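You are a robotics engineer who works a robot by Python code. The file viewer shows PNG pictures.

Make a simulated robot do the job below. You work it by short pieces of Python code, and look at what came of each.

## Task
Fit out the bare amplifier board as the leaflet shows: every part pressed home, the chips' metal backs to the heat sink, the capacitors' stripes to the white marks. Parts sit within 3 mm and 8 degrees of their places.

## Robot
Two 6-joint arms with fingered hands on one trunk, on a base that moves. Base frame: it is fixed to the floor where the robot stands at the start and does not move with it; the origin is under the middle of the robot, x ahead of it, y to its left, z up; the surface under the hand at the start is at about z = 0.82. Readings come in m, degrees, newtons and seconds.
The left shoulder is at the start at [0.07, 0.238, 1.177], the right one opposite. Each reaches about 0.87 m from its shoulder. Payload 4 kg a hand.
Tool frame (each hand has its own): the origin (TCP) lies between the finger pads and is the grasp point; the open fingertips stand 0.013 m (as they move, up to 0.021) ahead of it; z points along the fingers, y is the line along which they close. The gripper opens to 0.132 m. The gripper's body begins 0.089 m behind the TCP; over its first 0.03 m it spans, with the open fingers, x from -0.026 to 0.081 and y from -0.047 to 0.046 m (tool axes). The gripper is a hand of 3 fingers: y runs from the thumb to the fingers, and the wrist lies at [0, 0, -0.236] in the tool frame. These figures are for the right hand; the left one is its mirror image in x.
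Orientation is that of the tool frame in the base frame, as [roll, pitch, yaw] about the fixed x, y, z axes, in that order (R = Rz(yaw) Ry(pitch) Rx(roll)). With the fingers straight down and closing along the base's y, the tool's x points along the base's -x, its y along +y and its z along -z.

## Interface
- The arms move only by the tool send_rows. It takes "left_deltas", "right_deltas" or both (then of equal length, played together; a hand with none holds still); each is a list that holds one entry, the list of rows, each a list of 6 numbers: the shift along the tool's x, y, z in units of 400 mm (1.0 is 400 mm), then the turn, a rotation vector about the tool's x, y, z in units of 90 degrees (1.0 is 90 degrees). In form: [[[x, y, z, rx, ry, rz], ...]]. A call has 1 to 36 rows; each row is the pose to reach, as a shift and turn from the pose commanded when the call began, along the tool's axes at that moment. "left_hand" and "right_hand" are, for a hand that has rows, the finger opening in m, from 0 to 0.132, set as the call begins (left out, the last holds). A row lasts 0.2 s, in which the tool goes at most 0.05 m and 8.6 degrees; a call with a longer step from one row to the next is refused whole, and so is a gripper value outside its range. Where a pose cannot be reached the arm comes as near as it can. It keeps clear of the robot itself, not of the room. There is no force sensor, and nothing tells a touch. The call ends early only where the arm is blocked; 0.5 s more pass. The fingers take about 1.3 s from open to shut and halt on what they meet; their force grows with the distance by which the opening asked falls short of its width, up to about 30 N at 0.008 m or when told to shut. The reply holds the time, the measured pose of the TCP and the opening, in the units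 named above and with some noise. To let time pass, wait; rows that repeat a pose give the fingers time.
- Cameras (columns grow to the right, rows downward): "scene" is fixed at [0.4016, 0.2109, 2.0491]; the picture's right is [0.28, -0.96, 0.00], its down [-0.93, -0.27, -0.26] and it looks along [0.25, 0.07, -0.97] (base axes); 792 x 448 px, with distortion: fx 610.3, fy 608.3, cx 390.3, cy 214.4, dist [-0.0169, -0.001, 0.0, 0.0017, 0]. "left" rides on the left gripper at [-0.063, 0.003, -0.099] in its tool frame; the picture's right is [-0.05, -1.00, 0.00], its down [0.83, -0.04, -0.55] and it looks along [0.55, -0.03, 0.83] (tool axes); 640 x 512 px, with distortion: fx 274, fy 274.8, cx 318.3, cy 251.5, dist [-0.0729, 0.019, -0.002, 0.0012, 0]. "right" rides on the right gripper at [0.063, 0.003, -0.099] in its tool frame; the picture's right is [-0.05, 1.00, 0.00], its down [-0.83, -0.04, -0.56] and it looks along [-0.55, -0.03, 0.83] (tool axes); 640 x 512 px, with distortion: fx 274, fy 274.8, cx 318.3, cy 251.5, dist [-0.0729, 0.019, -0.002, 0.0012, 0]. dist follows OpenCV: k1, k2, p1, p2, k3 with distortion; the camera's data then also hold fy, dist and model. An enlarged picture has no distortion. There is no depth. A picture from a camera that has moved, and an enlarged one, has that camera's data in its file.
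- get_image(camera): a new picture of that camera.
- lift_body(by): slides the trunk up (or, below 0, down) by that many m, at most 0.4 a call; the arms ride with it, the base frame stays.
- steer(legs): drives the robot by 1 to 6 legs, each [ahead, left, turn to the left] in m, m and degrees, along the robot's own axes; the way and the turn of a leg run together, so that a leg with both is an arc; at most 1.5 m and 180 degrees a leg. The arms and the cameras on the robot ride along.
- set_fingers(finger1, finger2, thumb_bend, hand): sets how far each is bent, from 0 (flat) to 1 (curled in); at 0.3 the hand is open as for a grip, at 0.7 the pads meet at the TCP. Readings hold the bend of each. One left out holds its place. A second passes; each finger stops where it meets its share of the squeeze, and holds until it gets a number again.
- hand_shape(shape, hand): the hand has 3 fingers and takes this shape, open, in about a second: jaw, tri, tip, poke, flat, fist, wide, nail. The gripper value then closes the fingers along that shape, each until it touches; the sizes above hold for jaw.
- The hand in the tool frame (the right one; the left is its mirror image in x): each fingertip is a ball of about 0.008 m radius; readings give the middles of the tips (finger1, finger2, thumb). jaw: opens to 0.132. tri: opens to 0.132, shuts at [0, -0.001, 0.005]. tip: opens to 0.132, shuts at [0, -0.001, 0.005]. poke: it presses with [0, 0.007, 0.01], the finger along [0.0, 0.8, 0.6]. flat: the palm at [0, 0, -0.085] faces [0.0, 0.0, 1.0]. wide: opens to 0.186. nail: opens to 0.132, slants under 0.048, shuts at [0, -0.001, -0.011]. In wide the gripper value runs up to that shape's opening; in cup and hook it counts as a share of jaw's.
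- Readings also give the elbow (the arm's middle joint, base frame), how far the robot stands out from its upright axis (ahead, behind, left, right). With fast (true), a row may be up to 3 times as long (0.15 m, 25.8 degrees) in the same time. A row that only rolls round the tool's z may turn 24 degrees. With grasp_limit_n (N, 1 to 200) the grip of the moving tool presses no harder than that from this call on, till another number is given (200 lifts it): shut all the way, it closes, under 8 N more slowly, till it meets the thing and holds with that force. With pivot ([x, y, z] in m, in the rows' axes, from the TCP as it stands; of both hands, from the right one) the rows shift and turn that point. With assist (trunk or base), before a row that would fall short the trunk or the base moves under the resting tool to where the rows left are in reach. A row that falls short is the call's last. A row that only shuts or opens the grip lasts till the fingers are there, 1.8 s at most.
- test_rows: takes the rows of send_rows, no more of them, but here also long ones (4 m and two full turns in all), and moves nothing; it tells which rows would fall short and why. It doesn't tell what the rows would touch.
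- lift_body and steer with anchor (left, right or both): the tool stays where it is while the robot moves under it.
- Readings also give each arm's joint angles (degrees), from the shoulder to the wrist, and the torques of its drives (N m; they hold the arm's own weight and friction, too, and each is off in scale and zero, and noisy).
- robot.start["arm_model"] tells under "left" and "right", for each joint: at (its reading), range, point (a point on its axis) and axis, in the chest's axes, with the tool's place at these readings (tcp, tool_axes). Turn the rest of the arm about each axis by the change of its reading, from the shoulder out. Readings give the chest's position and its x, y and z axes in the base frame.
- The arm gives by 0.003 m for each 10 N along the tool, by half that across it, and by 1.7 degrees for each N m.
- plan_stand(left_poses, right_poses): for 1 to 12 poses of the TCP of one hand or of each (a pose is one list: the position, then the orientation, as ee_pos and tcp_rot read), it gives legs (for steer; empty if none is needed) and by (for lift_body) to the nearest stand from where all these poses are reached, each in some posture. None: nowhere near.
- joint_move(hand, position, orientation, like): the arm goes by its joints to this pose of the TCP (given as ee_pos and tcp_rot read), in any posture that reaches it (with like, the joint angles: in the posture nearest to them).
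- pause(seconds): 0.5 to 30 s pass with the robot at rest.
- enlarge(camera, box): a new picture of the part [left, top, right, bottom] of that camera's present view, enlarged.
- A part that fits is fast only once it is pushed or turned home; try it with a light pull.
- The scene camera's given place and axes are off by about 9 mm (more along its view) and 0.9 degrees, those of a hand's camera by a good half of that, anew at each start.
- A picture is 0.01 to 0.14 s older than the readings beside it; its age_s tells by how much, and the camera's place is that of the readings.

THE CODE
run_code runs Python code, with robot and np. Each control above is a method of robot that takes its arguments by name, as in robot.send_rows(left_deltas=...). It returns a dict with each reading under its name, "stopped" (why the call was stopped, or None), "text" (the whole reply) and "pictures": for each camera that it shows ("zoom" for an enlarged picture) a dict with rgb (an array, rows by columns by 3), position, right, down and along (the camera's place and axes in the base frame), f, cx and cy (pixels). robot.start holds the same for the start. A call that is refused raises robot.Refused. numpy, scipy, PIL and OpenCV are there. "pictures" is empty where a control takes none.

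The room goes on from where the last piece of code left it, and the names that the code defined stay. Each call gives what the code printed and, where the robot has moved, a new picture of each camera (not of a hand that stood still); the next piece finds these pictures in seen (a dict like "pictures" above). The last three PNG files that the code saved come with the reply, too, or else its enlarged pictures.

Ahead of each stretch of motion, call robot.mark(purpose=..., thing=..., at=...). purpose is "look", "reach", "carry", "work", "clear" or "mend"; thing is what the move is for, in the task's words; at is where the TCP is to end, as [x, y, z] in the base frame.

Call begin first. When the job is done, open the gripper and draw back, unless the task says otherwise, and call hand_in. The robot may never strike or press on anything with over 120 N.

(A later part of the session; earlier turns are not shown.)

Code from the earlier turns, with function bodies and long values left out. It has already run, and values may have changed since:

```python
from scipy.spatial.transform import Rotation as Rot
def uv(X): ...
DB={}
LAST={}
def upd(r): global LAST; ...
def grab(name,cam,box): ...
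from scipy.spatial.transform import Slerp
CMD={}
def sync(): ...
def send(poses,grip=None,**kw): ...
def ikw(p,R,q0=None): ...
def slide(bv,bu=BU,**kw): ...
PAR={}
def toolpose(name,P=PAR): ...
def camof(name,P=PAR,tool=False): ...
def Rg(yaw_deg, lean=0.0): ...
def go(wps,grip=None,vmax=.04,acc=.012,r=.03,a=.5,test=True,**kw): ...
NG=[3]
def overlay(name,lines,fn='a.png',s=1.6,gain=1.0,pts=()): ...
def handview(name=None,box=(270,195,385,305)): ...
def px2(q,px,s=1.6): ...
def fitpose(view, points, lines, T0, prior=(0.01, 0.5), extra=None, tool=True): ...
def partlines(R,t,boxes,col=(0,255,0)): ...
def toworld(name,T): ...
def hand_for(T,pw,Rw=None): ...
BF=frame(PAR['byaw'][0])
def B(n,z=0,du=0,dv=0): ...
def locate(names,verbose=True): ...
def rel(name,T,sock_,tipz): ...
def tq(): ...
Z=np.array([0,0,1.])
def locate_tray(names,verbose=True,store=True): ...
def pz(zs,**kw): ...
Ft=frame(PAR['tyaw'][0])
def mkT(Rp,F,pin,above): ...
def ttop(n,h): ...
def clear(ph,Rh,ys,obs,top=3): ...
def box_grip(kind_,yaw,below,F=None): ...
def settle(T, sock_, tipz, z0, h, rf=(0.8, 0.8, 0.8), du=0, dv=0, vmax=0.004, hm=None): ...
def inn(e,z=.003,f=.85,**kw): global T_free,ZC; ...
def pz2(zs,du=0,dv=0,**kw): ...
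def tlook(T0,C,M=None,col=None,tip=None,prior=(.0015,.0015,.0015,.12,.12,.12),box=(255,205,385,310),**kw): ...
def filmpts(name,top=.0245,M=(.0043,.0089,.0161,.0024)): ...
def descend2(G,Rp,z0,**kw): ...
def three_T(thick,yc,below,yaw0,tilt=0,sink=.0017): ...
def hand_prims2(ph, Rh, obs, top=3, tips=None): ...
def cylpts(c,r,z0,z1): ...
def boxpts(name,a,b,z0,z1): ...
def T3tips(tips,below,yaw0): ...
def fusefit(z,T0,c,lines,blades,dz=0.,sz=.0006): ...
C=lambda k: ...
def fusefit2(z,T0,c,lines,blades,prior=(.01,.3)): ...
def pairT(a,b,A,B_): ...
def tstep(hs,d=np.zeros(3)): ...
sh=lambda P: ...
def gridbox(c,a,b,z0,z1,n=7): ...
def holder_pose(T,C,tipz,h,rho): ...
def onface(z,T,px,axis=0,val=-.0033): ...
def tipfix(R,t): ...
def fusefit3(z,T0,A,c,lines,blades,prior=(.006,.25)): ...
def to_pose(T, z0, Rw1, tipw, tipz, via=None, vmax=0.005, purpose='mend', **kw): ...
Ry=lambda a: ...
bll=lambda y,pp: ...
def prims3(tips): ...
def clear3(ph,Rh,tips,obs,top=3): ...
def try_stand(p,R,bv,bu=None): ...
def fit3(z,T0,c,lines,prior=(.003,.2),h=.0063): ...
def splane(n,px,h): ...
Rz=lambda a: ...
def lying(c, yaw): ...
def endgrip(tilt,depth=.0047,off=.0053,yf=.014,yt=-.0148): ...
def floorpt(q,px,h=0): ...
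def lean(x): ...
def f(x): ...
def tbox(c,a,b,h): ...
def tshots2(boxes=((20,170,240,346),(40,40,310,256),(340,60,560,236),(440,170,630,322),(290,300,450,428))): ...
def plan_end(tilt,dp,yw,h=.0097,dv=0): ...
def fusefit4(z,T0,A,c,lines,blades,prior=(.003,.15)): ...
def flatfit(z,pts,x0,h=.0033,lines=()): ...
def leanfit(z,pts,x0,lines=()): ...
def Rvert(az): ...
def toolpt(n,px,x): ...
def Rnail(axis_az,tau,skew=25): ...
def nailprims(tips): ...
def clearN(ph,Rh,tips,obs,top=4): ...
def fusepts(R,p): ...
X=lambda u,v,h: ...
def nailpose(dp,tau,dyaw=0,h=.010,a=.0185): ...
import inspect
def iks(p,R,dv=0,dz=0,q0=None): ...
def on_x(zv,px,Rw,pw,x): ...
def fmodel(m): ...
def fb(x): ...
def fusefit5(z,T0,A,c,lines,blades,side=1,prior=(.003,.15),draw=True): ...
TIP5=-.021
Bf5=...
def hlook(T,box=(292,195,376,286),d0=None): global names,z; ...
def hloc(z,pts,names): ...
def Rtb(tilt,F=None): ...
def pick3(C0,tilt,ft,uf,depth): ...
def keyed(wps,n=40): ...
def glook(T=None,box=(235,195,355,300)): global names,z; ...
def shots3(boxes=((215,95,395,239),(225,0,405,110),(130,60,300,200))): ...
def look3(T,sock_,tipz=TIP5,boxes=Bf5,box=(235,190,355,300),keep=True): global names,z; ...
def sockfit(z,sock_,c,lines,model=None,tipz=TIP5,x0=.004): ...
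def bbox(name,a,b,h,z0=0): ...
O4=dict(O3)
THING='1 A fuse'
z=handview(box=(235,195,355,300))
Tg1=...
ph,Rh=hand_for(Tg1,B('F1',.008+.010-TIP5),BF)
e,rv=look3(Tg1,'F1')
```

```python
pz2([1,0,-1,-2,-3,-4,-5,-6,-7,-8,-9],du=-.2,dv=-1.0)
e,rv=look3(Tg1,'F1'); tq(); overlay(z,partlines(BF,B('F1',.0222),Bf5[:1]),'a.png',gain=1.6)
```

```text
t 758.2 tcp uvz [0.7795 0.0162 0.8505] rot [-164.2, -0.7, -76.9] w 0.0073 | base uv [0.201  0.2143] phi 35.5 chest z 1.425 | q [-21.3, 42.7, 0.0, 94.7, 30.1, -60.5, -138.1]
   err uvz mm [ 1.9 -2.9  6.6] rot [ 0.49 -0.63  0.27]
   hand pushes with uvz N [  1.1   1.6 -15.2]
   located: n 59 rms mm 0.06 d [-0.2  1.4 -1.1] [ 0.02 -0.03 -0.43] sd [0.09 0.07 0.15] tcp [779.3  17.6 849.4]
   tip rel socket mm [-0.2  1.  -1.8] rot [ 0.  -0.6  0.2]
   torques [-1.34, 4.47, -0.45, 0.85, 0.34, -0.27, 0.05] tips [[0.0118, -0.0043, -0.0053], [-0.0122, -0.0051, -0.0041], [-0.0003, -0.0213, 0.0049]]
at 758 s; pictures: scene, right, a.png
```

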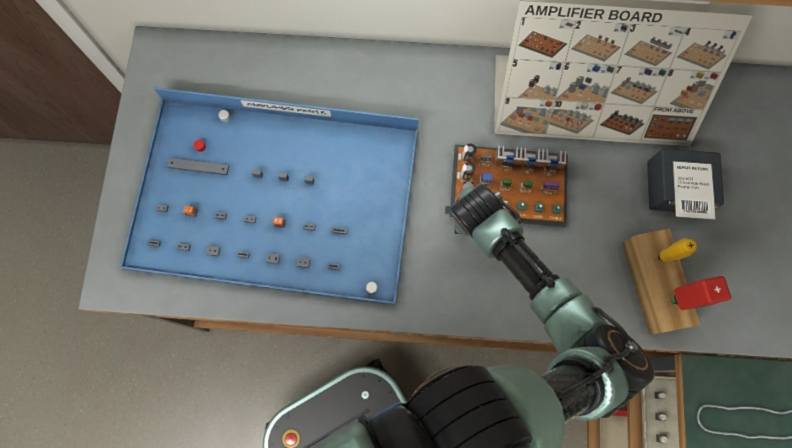

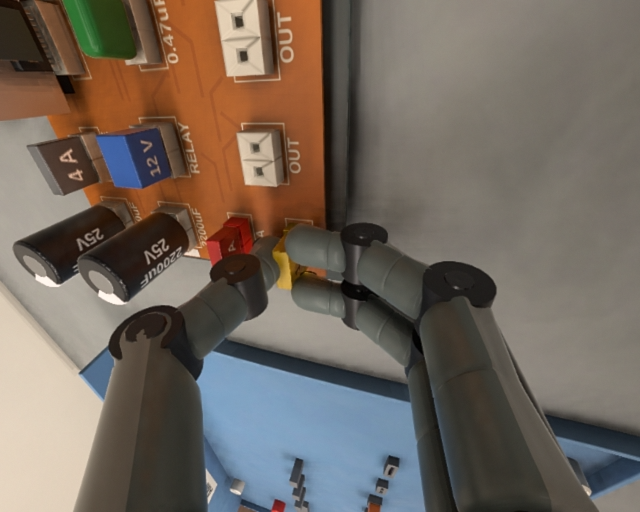

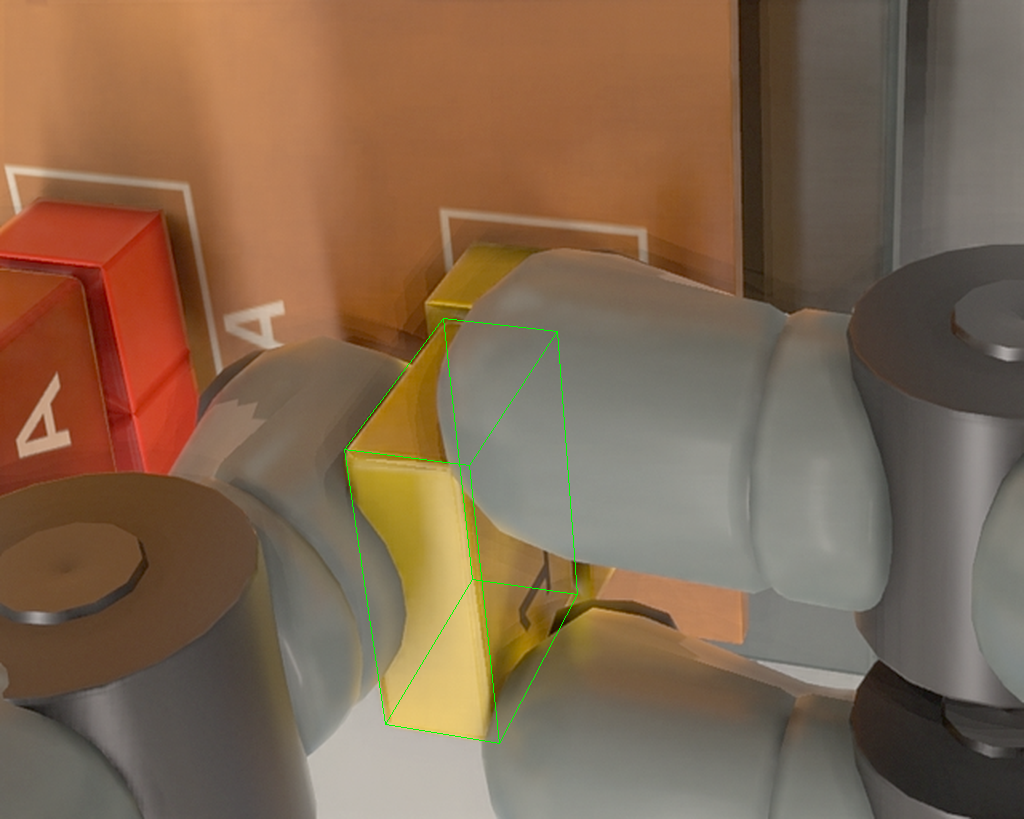

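```python
pz([-6,-3,-.5,1.3,2.6])
e,rv=look3(Tg1,'F1'); tq(); overlay(z,partlines(BF,B('F1',.0222),Bf5[:1]),'a.png',gain=1.6)
```

```text
t 759.7 tcp uvz [0.7798 0.0166 0.8515] rot [-165.2, -0.7, -77.0] w 0.0067 | base uv [0.2011 0.2144] phi 35.6 chest z 1.4244 | q [-21.7, 43.8, 0.0, 95.6, 31.3, -61.3, -137.6]
   err uvz mm [ 2.2 -2.5 -4. ] rot [0.47 0.37 0.15]
   hand pushes with uvz N [-0.8 -1.9  4.3]
   located: n 65 rms mm 0.06 d [0.2 0.5 0.6] [ 0.04 -0.11 -0.55] sd [0.08 0.07 0.14] tcp [780.   17.2 852.1]
   tip rel socket mm [0.3 0.5 0.6] rot [ 0.   0.3 -0.1]
   torques [2.79, 9.82, -0.24, 3.8, -0.48, -0.35, 0.06] tips [[0.0114, -0.003, -0.0028], [-0.0116, -0.0039, -0.0045], [0.0001, -0.0199, 0.0048]]
at 760 s; pictures: scene, left, a.png
```

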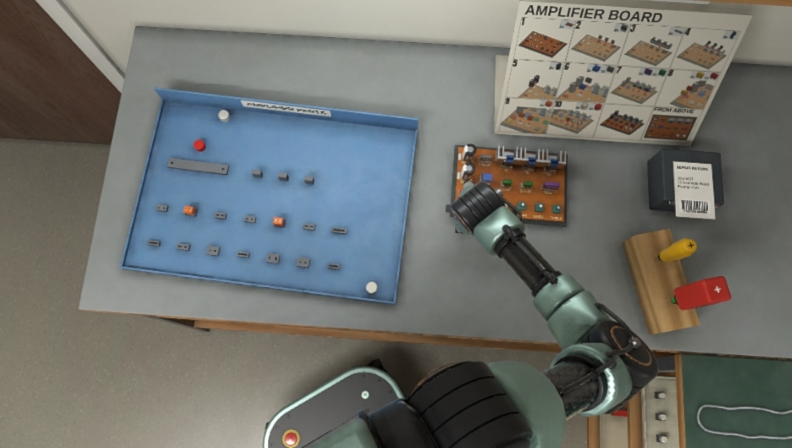

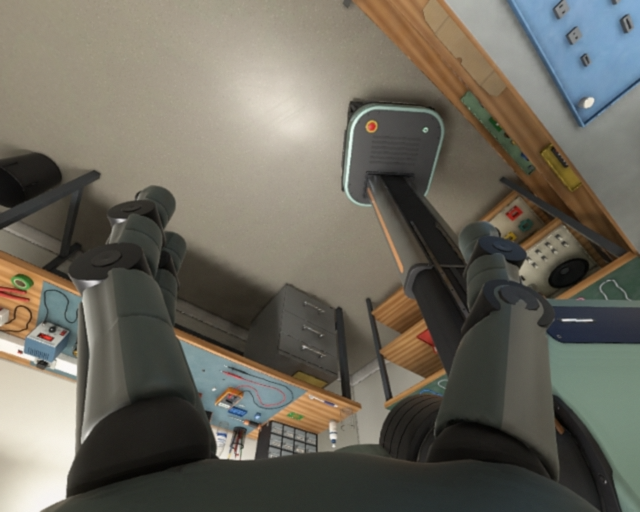

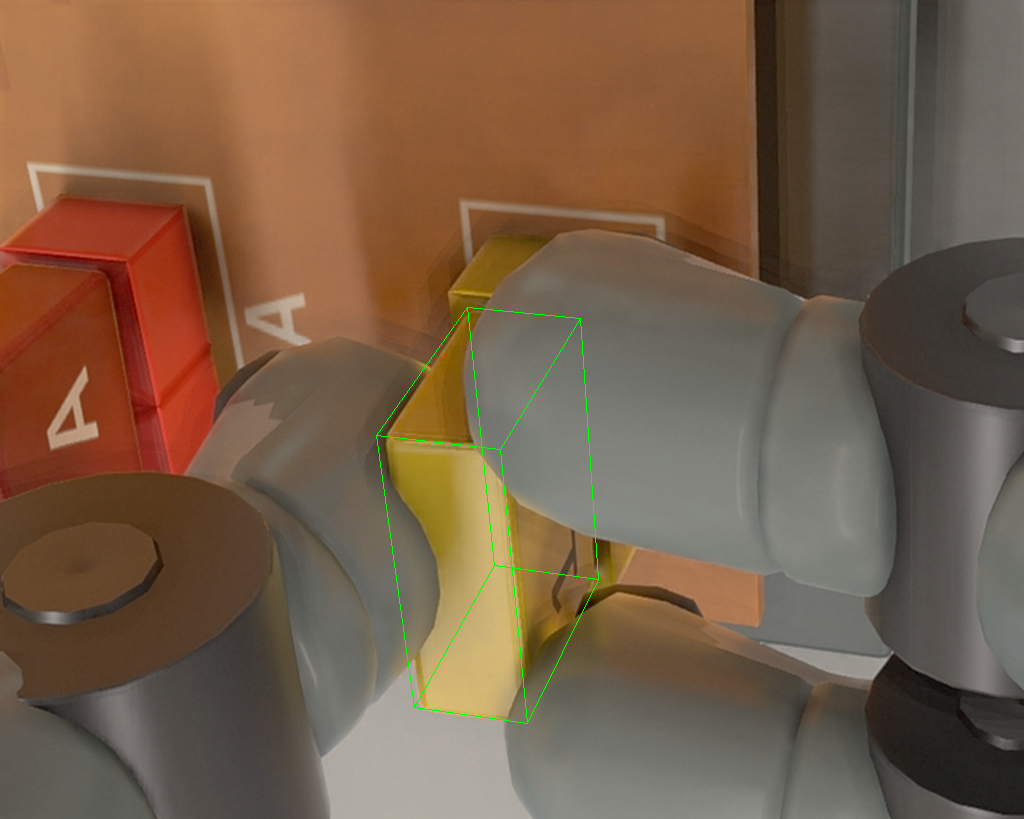

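```python
robot.mark(purpose='clear',thing=THING,at=list(CMD['p']+Z*.04))
pz([1.2,.3])
upd(robot.set_fingers(finger1=.757,finger2=.757,thumb_bend=.605,hand='right')); print(LAST['right_bend']); tq()
e,rv=look3(Tg1,'F1'); overlay(z,partlines(BF,B('F1',.0222),Bf5[:1]),'a.png',gain=1.6)
t,R=toolpose(z); print([(BF.T@(t+R@np.array(x)-B('F1',0))*1000).round(1).tolist() for x in LAST['right_fingertips']])
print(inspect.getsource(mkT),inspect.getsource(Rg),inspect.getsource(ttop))
O6=dict(O4); O6['F1']=bbox('F1',.0035,.00945,.0222,.008); O6['F1s']=bbox('F1',.0045,.0105,.008); O6.pop('O1s')
Tt=box_grip('term',180,.0055); print(Tt)
for nm,sk,bvs in (('t2','O1',(.27,.3)),('t1','O2',(.46,.49))):
    G,Rp=hand_for(Tt,ttop(nm,.0235),Ft); ph,Rh=hand_for(Tt,B(sk,.0238),BF)
    print(nm,uv(G),Rot.from_matrix(Rp).as_euler('xyz',degrees=True),[iks(G,Rp,bv-.214,0,[-10,0,0,90,0,-80,-140])[0].round(0) for bv in bvs])
    O7=dict(O6)
    if sk=='O2': O7['O1']=bbox('O1',.0063,.009,.0238,.008)
    print(sk,clear(ph,Rh,(.017,.017,-.0175),O7,4),[iks(ph,Rh,bv-.214,0,[-20,40,0,90,30,-80,-140])[0].round(0) for bv in (.16,.2,.24)])
```

```text
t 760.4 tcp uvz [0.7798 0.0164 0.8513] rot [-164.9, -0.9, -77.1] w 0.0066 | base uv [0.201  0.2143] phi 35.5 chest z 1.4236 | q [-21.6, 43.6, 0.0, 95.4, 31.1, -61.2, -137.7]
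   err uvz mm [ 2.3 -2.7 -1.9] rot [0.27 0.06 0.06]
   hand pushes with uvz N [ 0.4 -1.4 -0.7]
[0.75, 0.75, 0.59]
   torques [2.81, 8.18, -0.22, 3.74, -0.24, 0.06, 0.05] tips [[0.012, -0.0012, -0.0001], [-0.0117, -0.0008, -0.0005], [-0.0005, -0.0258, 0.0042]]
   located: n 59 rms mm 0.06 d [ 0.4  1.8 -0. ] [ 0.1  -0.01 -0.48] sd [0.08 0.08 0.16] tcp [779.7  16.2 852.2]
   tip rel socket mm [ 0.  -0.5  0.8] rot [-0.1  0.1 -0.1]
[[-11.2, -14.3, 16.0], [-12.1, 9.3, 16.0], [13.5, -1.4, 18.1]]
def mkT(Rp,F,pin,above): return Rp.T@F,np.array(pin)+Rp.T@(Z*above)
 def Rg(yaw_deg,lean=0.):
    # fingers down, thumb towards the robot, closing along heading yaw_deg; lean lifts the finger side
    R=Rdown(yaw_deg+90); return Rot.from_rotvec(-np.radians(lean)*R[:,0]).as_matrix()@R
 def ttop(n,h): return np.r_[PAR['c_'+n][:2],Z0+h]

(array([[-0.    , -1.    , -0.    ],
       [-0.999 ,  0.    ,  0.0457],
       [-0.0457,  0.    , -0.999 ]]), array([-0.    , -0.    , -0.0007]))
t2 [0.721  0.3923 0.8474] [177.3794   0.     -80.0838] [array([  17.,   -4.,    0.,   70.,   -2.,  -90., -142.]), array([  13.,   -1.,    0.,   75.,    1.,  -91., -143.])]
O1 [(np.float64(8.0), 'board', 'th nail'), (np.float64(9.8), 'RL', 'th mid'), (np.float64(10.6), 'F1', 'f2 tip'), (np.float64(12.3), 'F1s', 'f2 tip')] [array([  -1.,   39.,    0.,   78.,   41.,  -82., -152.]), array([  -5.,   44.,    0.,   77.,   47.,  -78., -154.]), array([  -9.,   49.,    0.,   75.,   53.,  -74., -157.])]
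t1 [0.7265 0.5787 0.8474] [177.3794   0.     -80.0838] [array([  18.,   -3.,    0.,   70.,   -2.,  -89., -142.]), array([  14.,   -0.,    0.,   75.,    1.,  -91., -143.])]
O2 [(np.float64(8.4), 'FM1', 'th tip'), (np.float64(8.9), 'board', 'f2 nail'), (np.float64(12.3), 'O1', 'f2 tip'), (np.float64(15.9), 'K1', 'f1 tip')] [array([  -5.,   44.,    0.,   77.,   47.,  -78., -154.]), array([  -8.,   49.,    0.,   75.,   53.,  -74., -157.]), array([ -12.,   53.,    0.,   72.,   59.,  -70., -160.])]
at 762 s; pictures: scene, right, a.png
```

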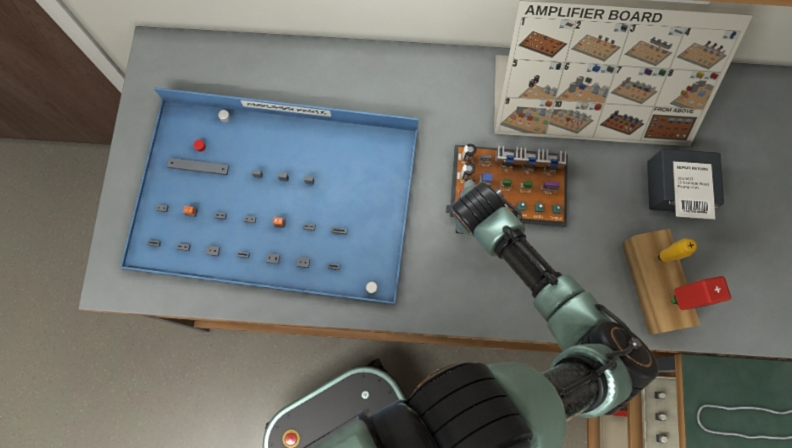

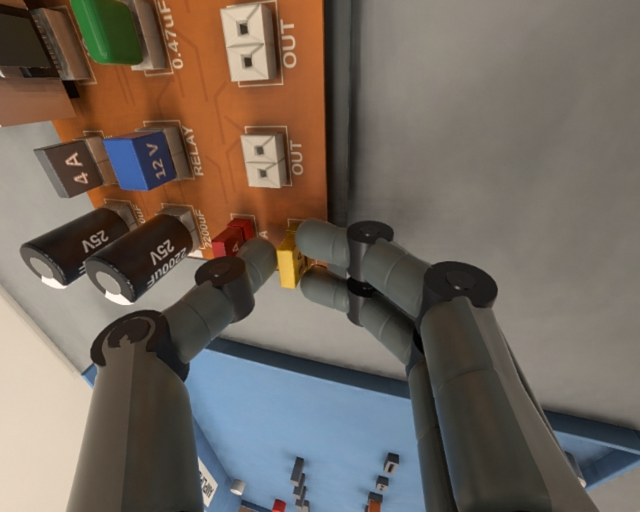

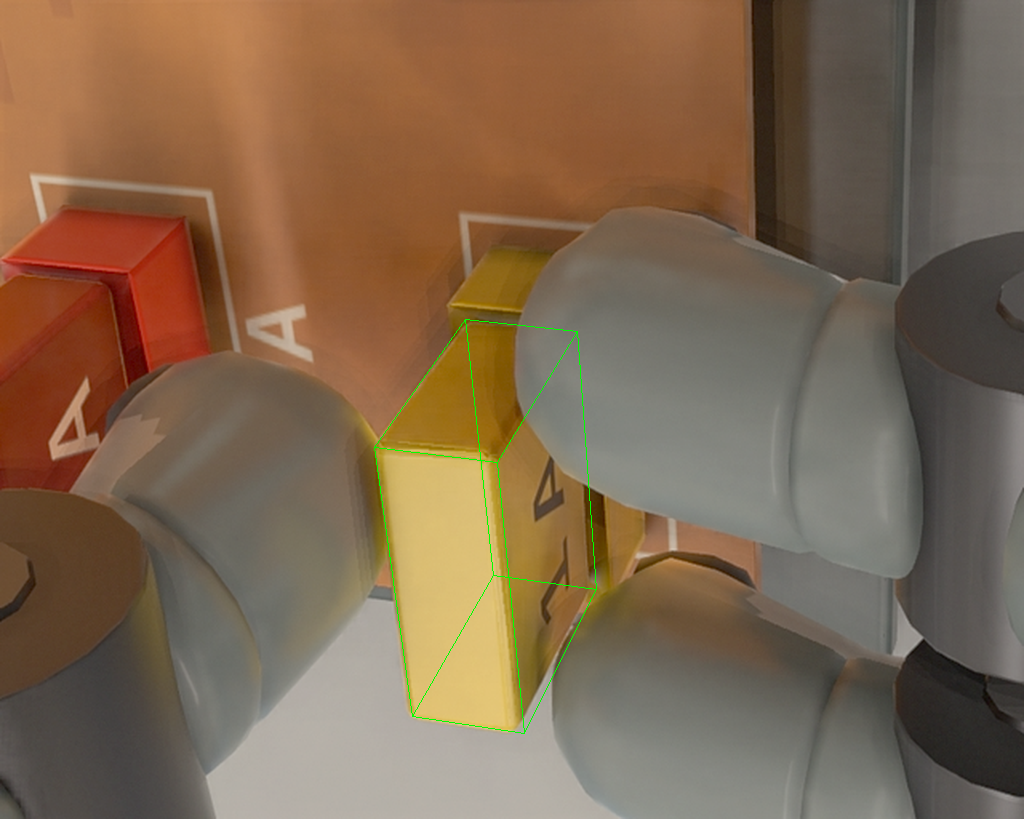

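```python
G,Rp=hand_for(Tt,ttop('t2',.0235),Ft); ph,Rh=hand_for(Tt,B('O1',.0238),BF)
print([iks(a,b,.295-.214,0,q0)[0].round(0) for a,b,q0 in ((G,Rp,[10,0,0,75,0,-90,-140]),(G+Z*.05,Rp,[10,0,0,75,0,-90,-140]),(ph,Rh,[-10,50,0,75,55,-70,-160]),(ph+Z*.05,Rh,[-10,50,0,75,55,-70,-160]))])
sync(); p=CMD['p'].copy(); R=CMD['R']; d=BF@np.array([-.0005,.0008,0])
robot.mark(purpose='clear',thing=THING,at=list(p+Z*.05))
go([(p+d+Z*.003,R),(p+d+Z*.018,R),(p+Z*.052+BF@[-.012,0,0],Slerp([0,1],Rot.from_matrix([R,Rp]))(.5).as_matrix())],vmax=.014,acc=.003,r=.005,a=0,test=False)
names=shots3(); locate(names); z=names[0][:-1]+'z'; grab(z,'right',[230,130,380,280]); overlay(z,partlines(BF,B('F3',.0222),Bf5[:1])+partlines(BF,B('F1',.0222),Bf5[:1]),'a.png',gain=1.4)
THING='orange terminal'; robot.mark(purpose='reach',thing=THING,at=list(G))
slide(.295)
go([(G+Z*.05,Rp),(G+Z*.022,Rp)],grip=.032,vmax=.04,acc=.008,r=.025,a=0); tq()
```

```text
[array([  14.,   -2.,    0.,   75.,    0.,  -91., -143.]), array([  14.,   -2.,    0.,   84.,   -0., -100., -143.]), array([ -13.,   55.,    0.,   70.,   61.,  -69., -162.]), array([ -22.,   66.,    0.,   80.,   72.,  -66., -155.])]
t 763.8 tcp uvz [0.766  0.0154 0.9039] rot [-173.7, -0.5, -78.7] w 0.0127 | base uv [0.201  0.2143] phi 35.5 chest z 1.4235 | q [-22.6, 54.8, 0.0, 101.7, 46.4, -70.5, -133.0]
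   err uvz mm [-1.4  1.1 -0.3] rot [-0.17 -0.05 -0.14]
   located: n 147 rms mm 0.08 d [0.4 1.2 0.3] [ 0.06 -0.21 -0.44] sd [0.07 0.15 0.15] tcp [766.4  16.6 904.2]
t 765.5 tcp uvz [0.7609 0.0991 0.9052] rot [-173.7, -0.7, -78.7] w 0.0127 | base uv [0.1972 0.2921] phi 35.6 chest z 1.4241 | q [-22.6, 54.8, 0.0, 101.7, 46.3, -70.4, -133.0]
t 768.4 tcp uvz [0.7204 0.3903 0.8708] rot [177.4, 0.1, -79.9] w 0.0314 | base uv [0.1972 0.2917] phi 35.6 chest z 1.4245 | q [13.5, -0.7, 0.0, 79.9, 0.9, -95.4, -143.0]
   err uvz mm [-0.5 -2.   1.4] rot [ 0.1  -0.02  0.18]
   torques [10.14, -0.42, -0.29, 6.0, 0.02, -0.07, 0.02] tips [[0.0118, 0.0237, 0.0049], [-0.0122, 0.0238, 0.0049], [-0.0009, -0.0249, 0.0038]]
at 768 s; pictures: scene, right, left, a.png
```

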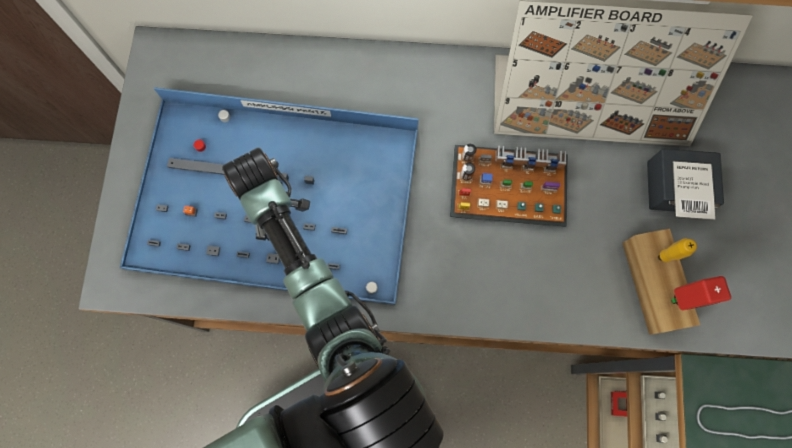

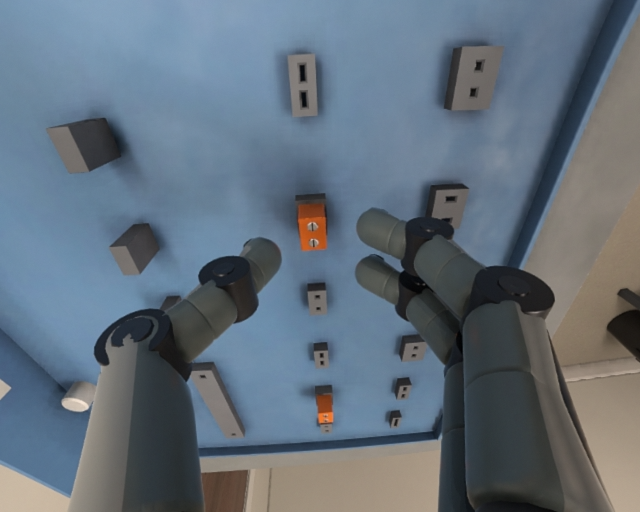

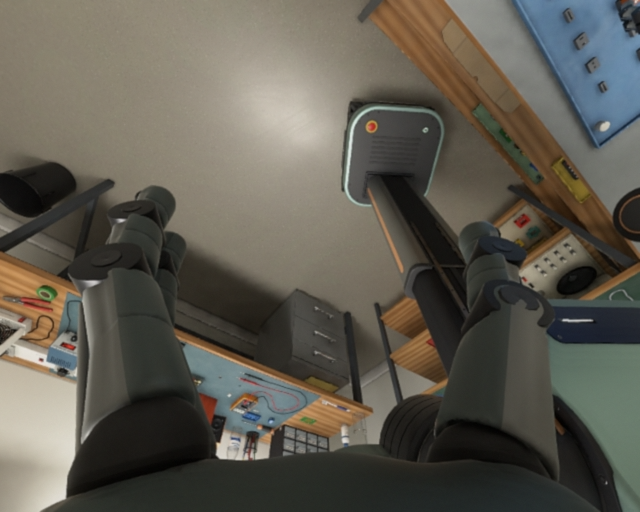

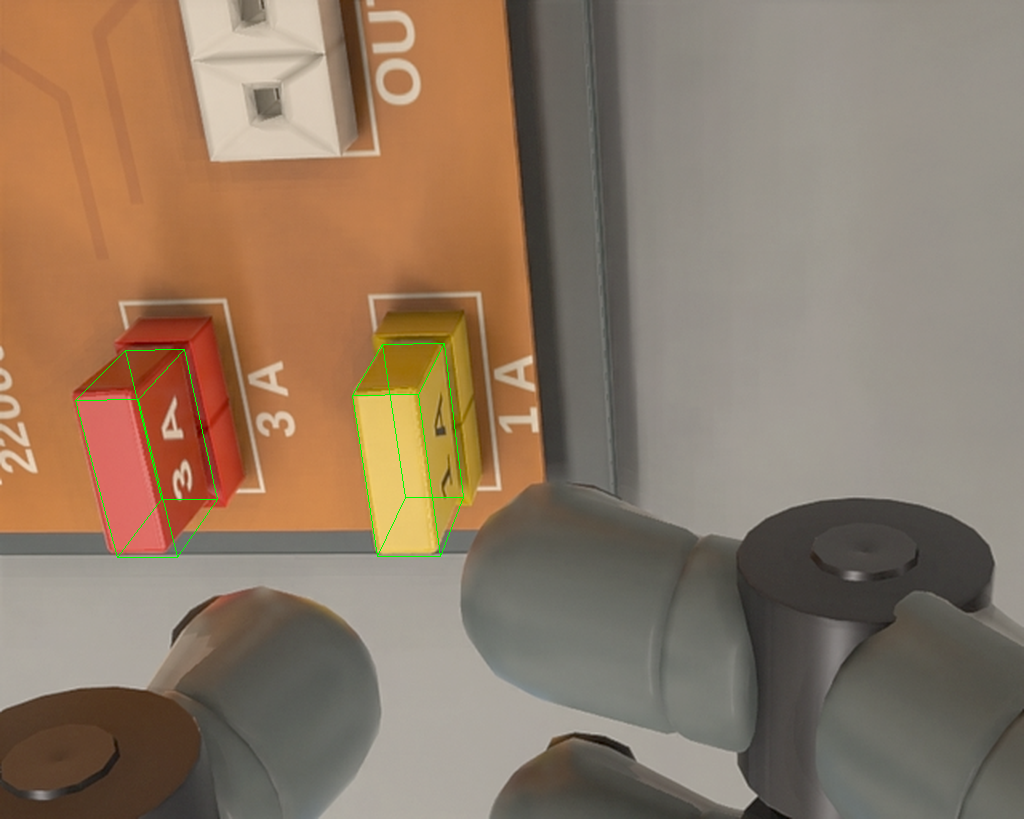

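```python
BX4=((250,25,370,135),(415,25,535,130),(30,100,180,290),(410,160,500,240),(280,260,360,380))
names=tshots2(BX4); t,R=locate_tray(names); print((Ft.T@(t-G)*1000).round(1))
a_t,b_t,h_t=PAR['b_term']; Bt=[(-a_t,a_t,-b_t,b_t,-.0156,0)]
H0=ttop('t2',0)
z='r%d_y'%NG[0]; grab(z,'right',[270,180,356,260]); overlay(z,partlines(Ft,H0+Z*h_t,Bt,(255,0,255)),'a.png',gain=1.4)
```

```text
tray: n 109 rms mm 0.18 d [-1.6  2.   0.4] [-0.16 -0.08 -0.06] sd [0.11 0.1  0.19] tcp [718.8 392.3 871.2]
[-2.1  0.  23.7]
at 768 s; pictures: a.png
```

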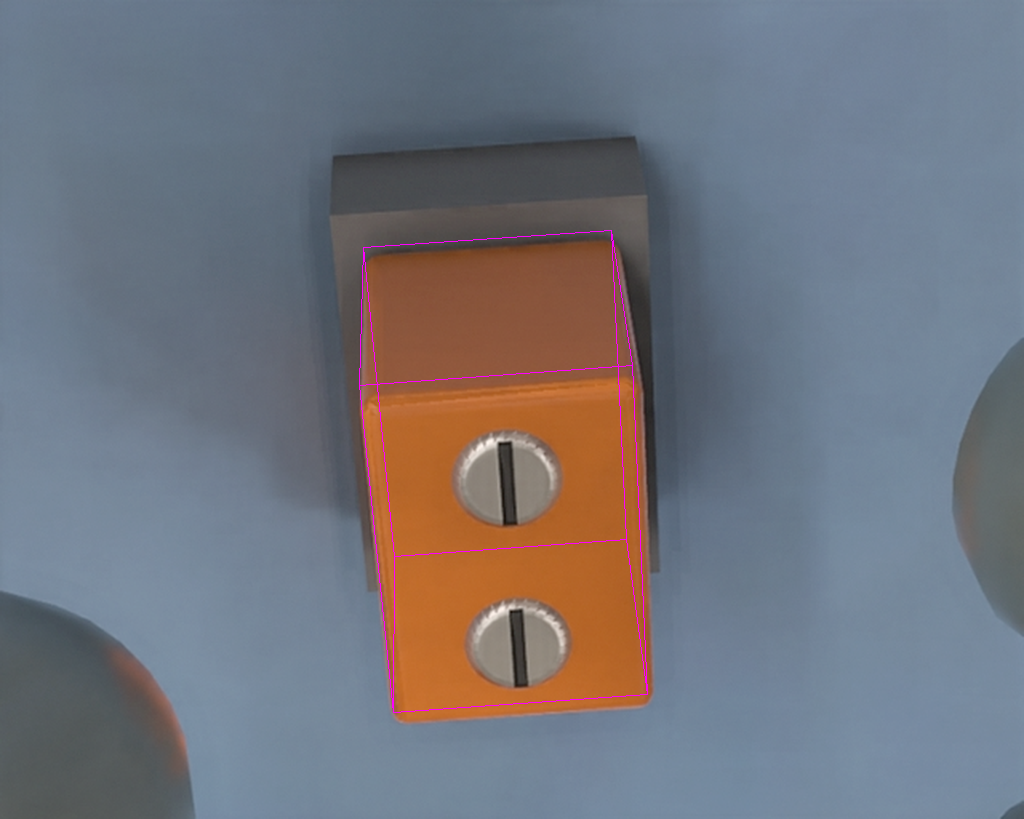

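```python
Ct=H0+Ft@[-.0001,.0005,.0237]
G,Rp=hand_for(Tt,Ct,Ft)
d=G-t; Rn=Rp@R.T@CMD['R']; p=CMD['p'].copy()
robot.mark(purpose='reach',thing=THING,at=list(p+d))
go([(p+d*[1,1,.35],Rn),(p+d,Rn)],vmax=.008,acc=.003,a=0,r=.004,test=False)
names=tshots2(BX4); t,R=locate_tray(names); print('off',(Ft.T@(t-G)*1000).round(1))
```

```text
t 769.9 tcp uvz [0.7232 0.3916 0.8465] rot [177.4, 0.1, -79.9] w 0.0314 | base uv [0.1972 0.2917] phi 35.6 chest z 1.4245 | q [14.3, -0.6, 0.0, 74.3, 1.0, -90.5, -143.1]
   err uvz mm [ 0.2 -1.1  0.6] rot [ 0.04 -0.12  0.31]
   tray: n 72 rms mm 0.16 d [-1.8  1.5 -0.5] [-0.02 -0.05 -0.11] sd [0.07 0.09 0.15] tcp [721.5 393.1 846. ]
off [ 0.5  0.3 -1.7]
at 770 s; pictures: scene, right, 2621_zoom.png, 2622_zoom.png, 2623_zoom.png
```

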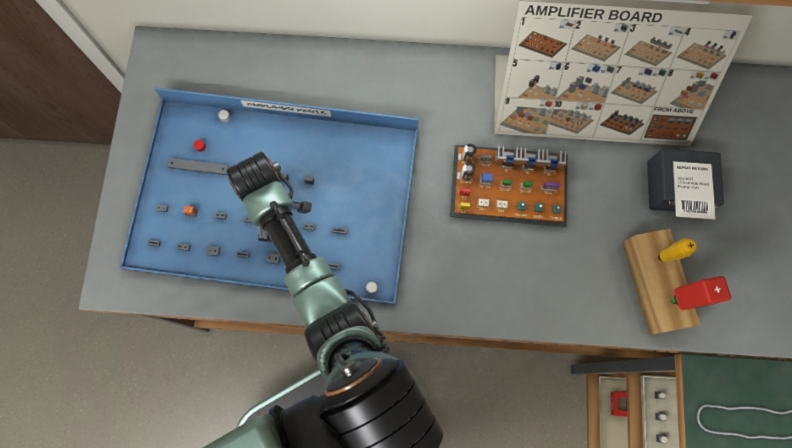

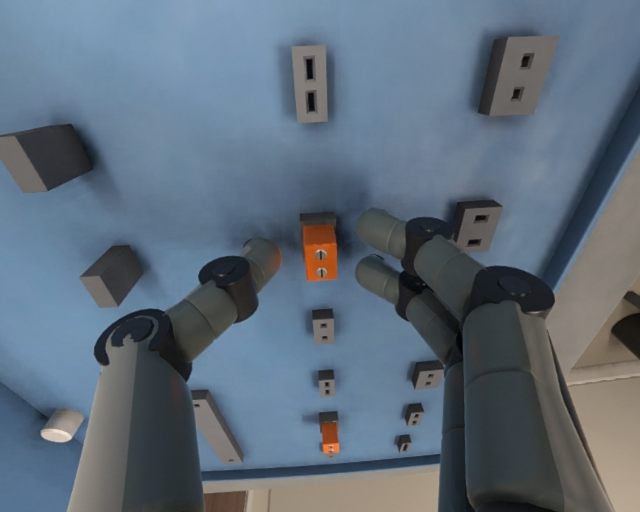

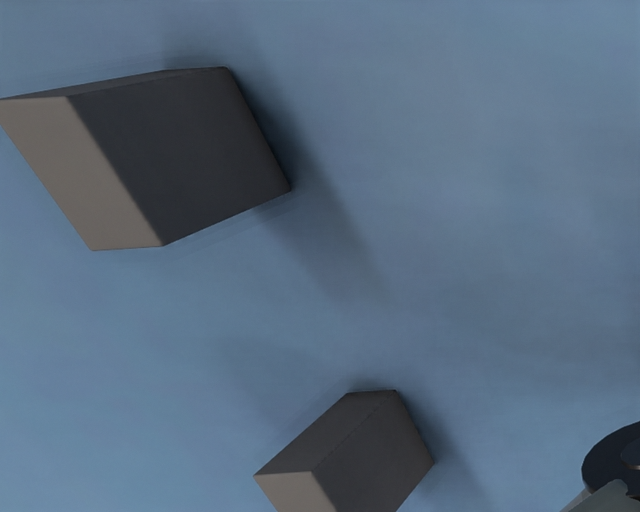

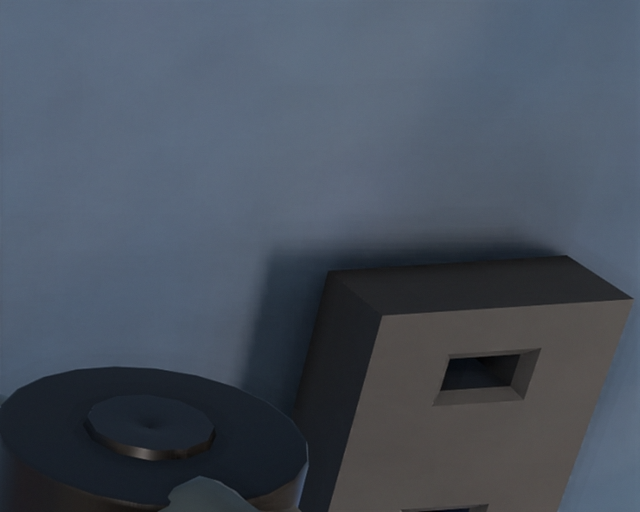

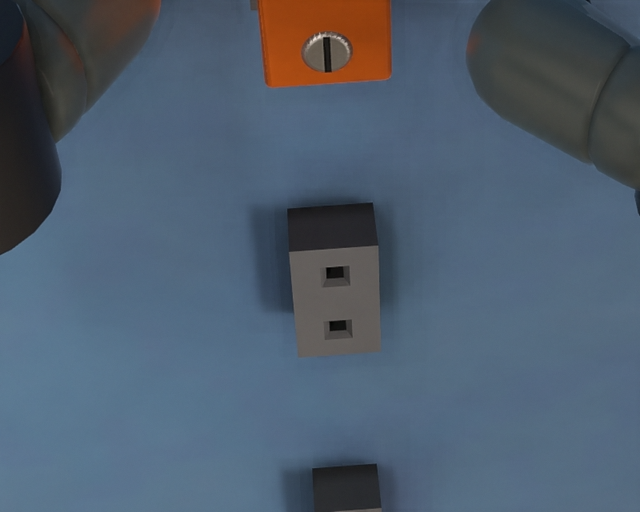

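```python
p=CMD['p']+Z*.0013+Ft@[-.0003,-.0002,0]; R=CMD['R']
send([(p,R)]*4,grip=0.0,grasp_limit_n=15); tq()
names=tshots2(BX4); t,R=locate_tray(names); print('off',(Ft.T@(t-G)*1000).round(1))
Tt1=(R.T@Ft,R.T@(Ct-t))
z='r%d_y'%NG[0]; grab(z,'right',[272,205,368,291]); overlay(z,partlines(*toworld(z,Tt1),Bt),'a.png',gain=1.5)
```

```text
t 771.2 tcp uvz [0.7221 0.391  0.848 ] rot [177.6, 0.0, -79.9] w 0.0079 | base uv [0.1972 0.2917] phi 35.6 chest z 1.4245 | q [14.1, -0.6, 0.0, 74.8, 1.0, -90.8, -143.1]
   err uvz mm [-0.6 -1.5  0.8] rot [-0.06 -0.32  0.31]
   torques [10.06, -0.84, -0.44, 5.24, -0.1, -0.03, 0.05] tips [[0.0117, 0.0115, 0.0063], [-0.0124, 0.0131, 0.007], [-0.0003, -0.0157, 0.0055]]
   tray: n 74 rms mm 0.15 d [-1.6  2.3 -0.2] [ 0.03 -0.03 -0.1 ] sd [0.07 0.09 0.15] tcp [720.5 393.3 847.8]
off [-0.4  0.5  0.1]
at 771 s; pictures: scene, right, a.png
```

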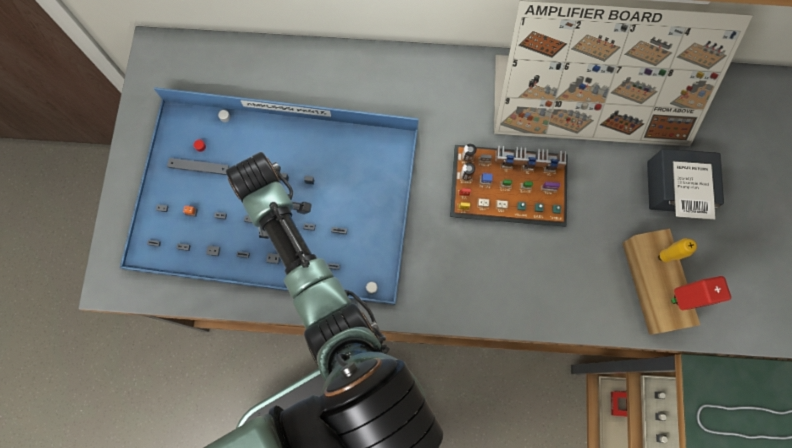

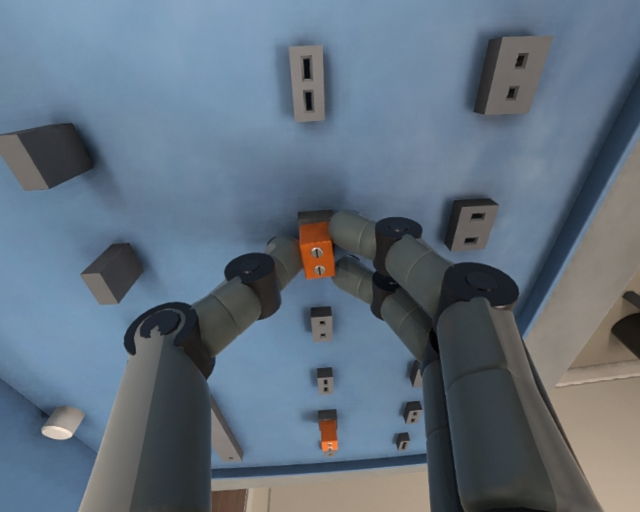

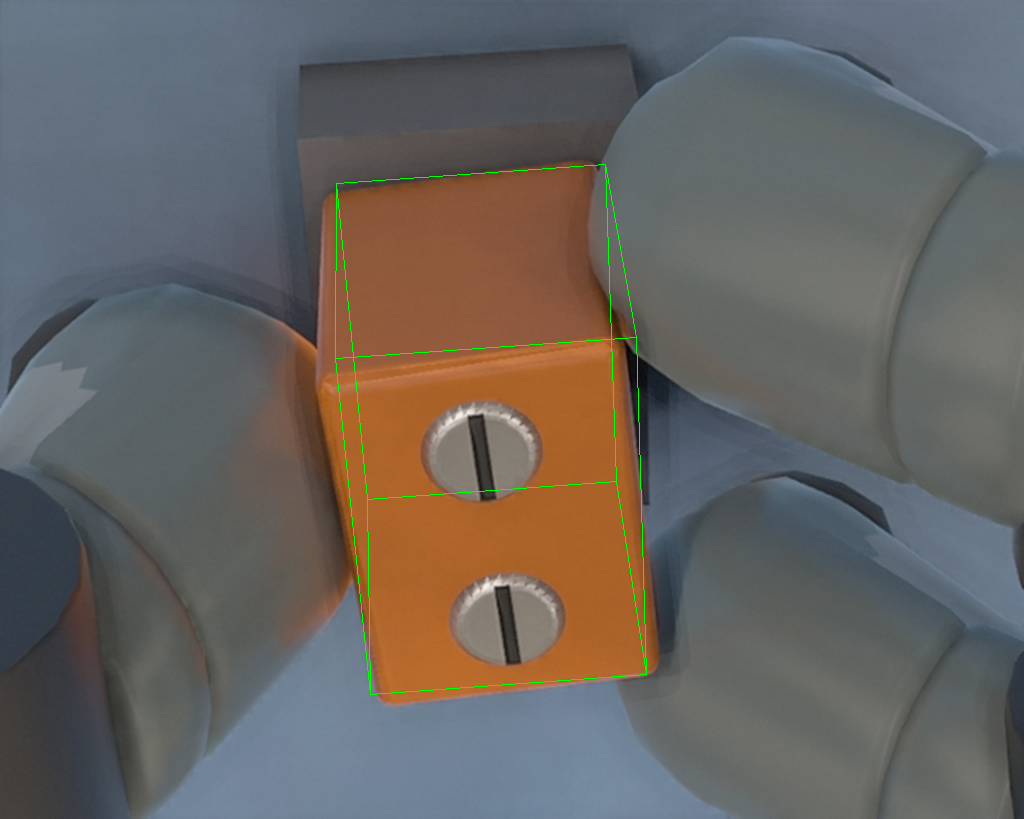

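```python
TIPt=-.0229
T0=(Tt1[0]@Rz(3),Tt1[1])
ph,Rh=hand_for(Tt1,B('O1',.008+.013-TIPt),BF)
robot.mark(purpose='carry',thing=THING,at=list(ph))
p=CMD['p'].copy(); R=CMD['R']
send([(p+Z*h,R) for h in (.001,.003,.006,.010,.015)]); 
wps=[(p*[1,1,0]+Z*.91,R),(ph*[1,1,0]+Z*.91+BF@[-.008,0,0],Rh),(ph,Rh)]
go(wps,vmax=.04,acc=.007,r=.025,a=0); tq()
def shots3(boxes=((200,60,400,220),(160,0,340,130),(110,230,310,390))):
    NG[0]+=1; g='r%d'%NG[0]; names=[handview(g+'_a',(250,170,400,290))]
    for i,b in enumerate(boxes): grab(g+'_t%d'%i,'right',list(b)); names.append(g+'_t%d'%i)
    return names
e,rv=look3(Tt1,'O1',TIPt,Bt,box=(272,205,368,291),keep=False)
```

```text
t 772.7 tcp uvz [0.7223 0.3924 0.8632] rot [177.6, 0.0, -79.9] w 0.009 | base uv [0.1972 0.2917] phi 35.6 chest z 1.4245 | q [13.8, -0.7, 0.0, 78.0, 0.9, -93.7, -143.0]
   err uvz mm [-0.4 -0.1  1. ] rot [-0.06 -0.32  0.31]
t 776.7 tcp uvz [ 0.8059 -0.0225  0.88  ] rot [178.0, 0.0, -78.3] w 0.0093 | base uv [0.1972 0.2917] phi 35.6 chest z 1.4239 | q [-16.2, 59.0, 0.0, 73.1, 65.4, -67.7, -161.0]
   err uvz mm [ 2.2 -1.6 -0.1] rot [-0.03 -0.37  0.24]
   torques [3.84, 12.62, -0.22, 1.65, -0.15, -0.22, 0.03] tips [[0.0115, 0.011, 0.0047], [-0.0127, 0.0106, 0.0039], [-0.0007, -0.0121, 0.004]]
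   located: n 111 rms mm 0.1 d [-1.   1.1 -0.5] [ 0.1  -0.1  -0.59] sd [0.07 0.07 0.11] tcp [804.9 -21.3 879.5]
   tip rel socket mm [ 1.3 -0.4 20.5] rot [ 0.1 -0.5 -0.3]
at 777 s; pictures: scene, right, a.png
```

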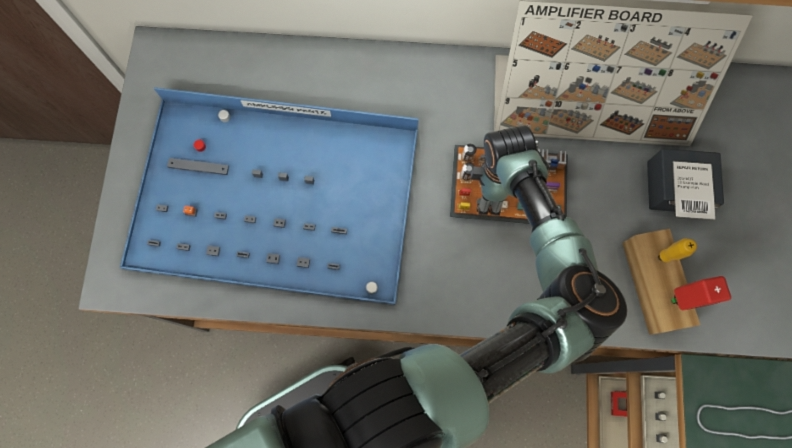

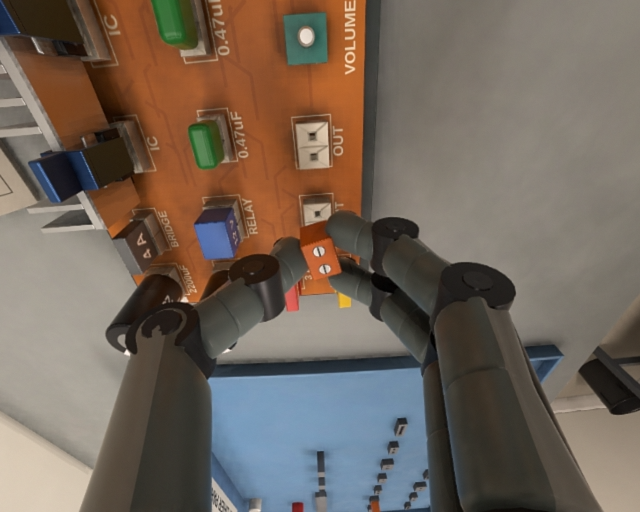

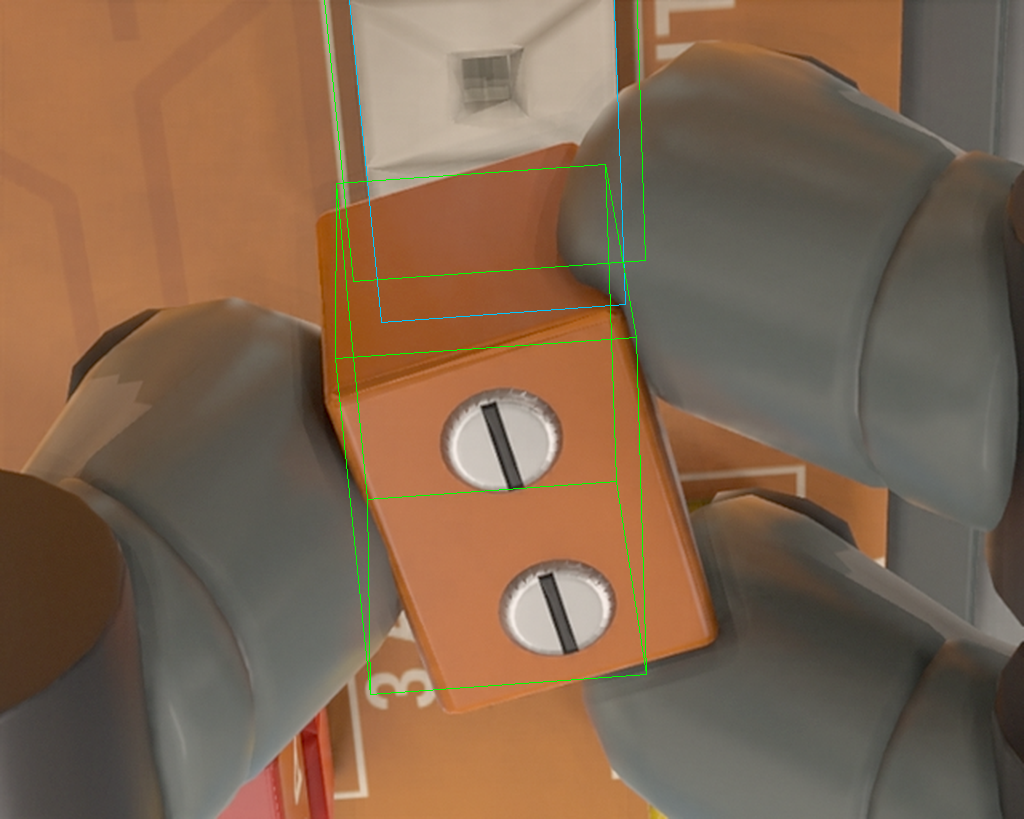

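```python
Cterm=lambda k:((.0063 if k[1]=='+' else -.0063),(.009 if k[2]=='+' else -.009),(0 if k[0]=='t' else -.0157))
def termfit(z,T0,c,lines=(),scr=None,prior=(.003,.2)):
    P=[(Cterm(k),px) for k,px in c.items()]
    if scr: P+=[((0,y,SCZ),px) for y,px in zip((-SCY,SCY),scr)]
    T=fitpose(z,P,[(Cterm(k1),Cterm(k2),px) for k1,k2,pp in lines for px in pp],T0,prior=prior)
    print('turn',np.degrees(Rot.from_matrix(Tt[0].T@T[0]).as_rotvec()).round(1),[(T[0].T@(np.array(x)-T[1])*1000).round(1) for x in LAST['right_fingertips']])
    overlay(z,partlines(*toworld(z,T),Bt),'a.png',gain=1.5); return T
# screw heads, from the view in the holder
zv=[k for k in DB if k.endswith('_y')][-2]; q=camof(zv)
def onz(q,px,zz):
    u_=px2(q,px); d=np.array(q['right'])*(u_[0]-q['cx'])/q['f']+np.array(q['down'])*(u_[1]-q['cy'])/q['f']+np.array(q['along']); o=np.array(q['position']); return o+d*(zz-o[2])/d[2]
for dz in (0,.0005,.001): print(zv,dz,[(Ft.T@(onz(q,px,Ct[2]+dz)-Ct)*1000).round(2) for px in ((507,482),(518,647))])
SCY,SCZ=.0045,.0003
Tt2=termfit(z,(Tt1[0]@Rz(13),Tt1[1]),{'b+-':(314,214),'b--':(578,140),'t+-':(325,400),'t--':(624,303),'t++':(447,716),'t-+':(720,641)})
e,rv=rel(z,Tt2,'O1',TIPt)
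ph,Rh=hand_for(Tt2,B('O1',.0238),BF); print(ikw(ph,Rh),clear(ph,Rh,(.011,.011,-.012),O6,4),clear(ph,Rh,(.02,.02,-.02),O6,4))
```

```text
r340_y 0 [array([-0.03, -4.05,  0.  ]), array([0.02, 5.09, 0.  ])]
r340_y 0.0005 [array([-0.04, -4.32,  0.5 ]), array([0.02, 4.78, 0.5 ])]
r340_y 0.001 [array([-0.04, -4.58,  1.  ]), array([0.02, 4.47, 1.  ])]
res [-0.2  0.5 -0.8 -1.2  0.8 -2.9 -1.   2.6  0.9  0.7  0.1  0.3  0.5  0.5 -0.7  0.2 -0.   0. ]
t mm [ 1.9  1.  -2.6] sd [0.2 0.  0.3] rot sd [0.3 0.3 0.3]
turn [ 0.1 -2.4 12.5] [array([-12.4,  -7.2,  -6.4]), array([-6.7, 16.4, -5.8]), array([12.7, -0.2, -7.8])]
   tip rel socket mm [ 0.9 -1.6 22.6] rot [ 0.1 -3.1 12.2]
(array([  -7.8015,   52.8157,    0.    ,   64.5171,   60.4039,  -72.3272, -154.404 ]), np.float64(3.382634294888524e-13)) [(np.float64(4.7), 'F1', 'f2 dip'), (np.float64(5.6), 'board', 'th nail'), (np.float64(8.3), 'F1s', 'f2 tip'), (np.float64(10.0), 'RL', 'th dip')] [(np.float64(3.5), 'RL', 'th dip'), (np.float64(4.6), 'F1', 'f2 tip'), (np.float64(4.9), 'board', 'th nail'), (np.float64(6.9), 'F1s', 'f2 tip')]
at 777 s; pictures: a.png
```

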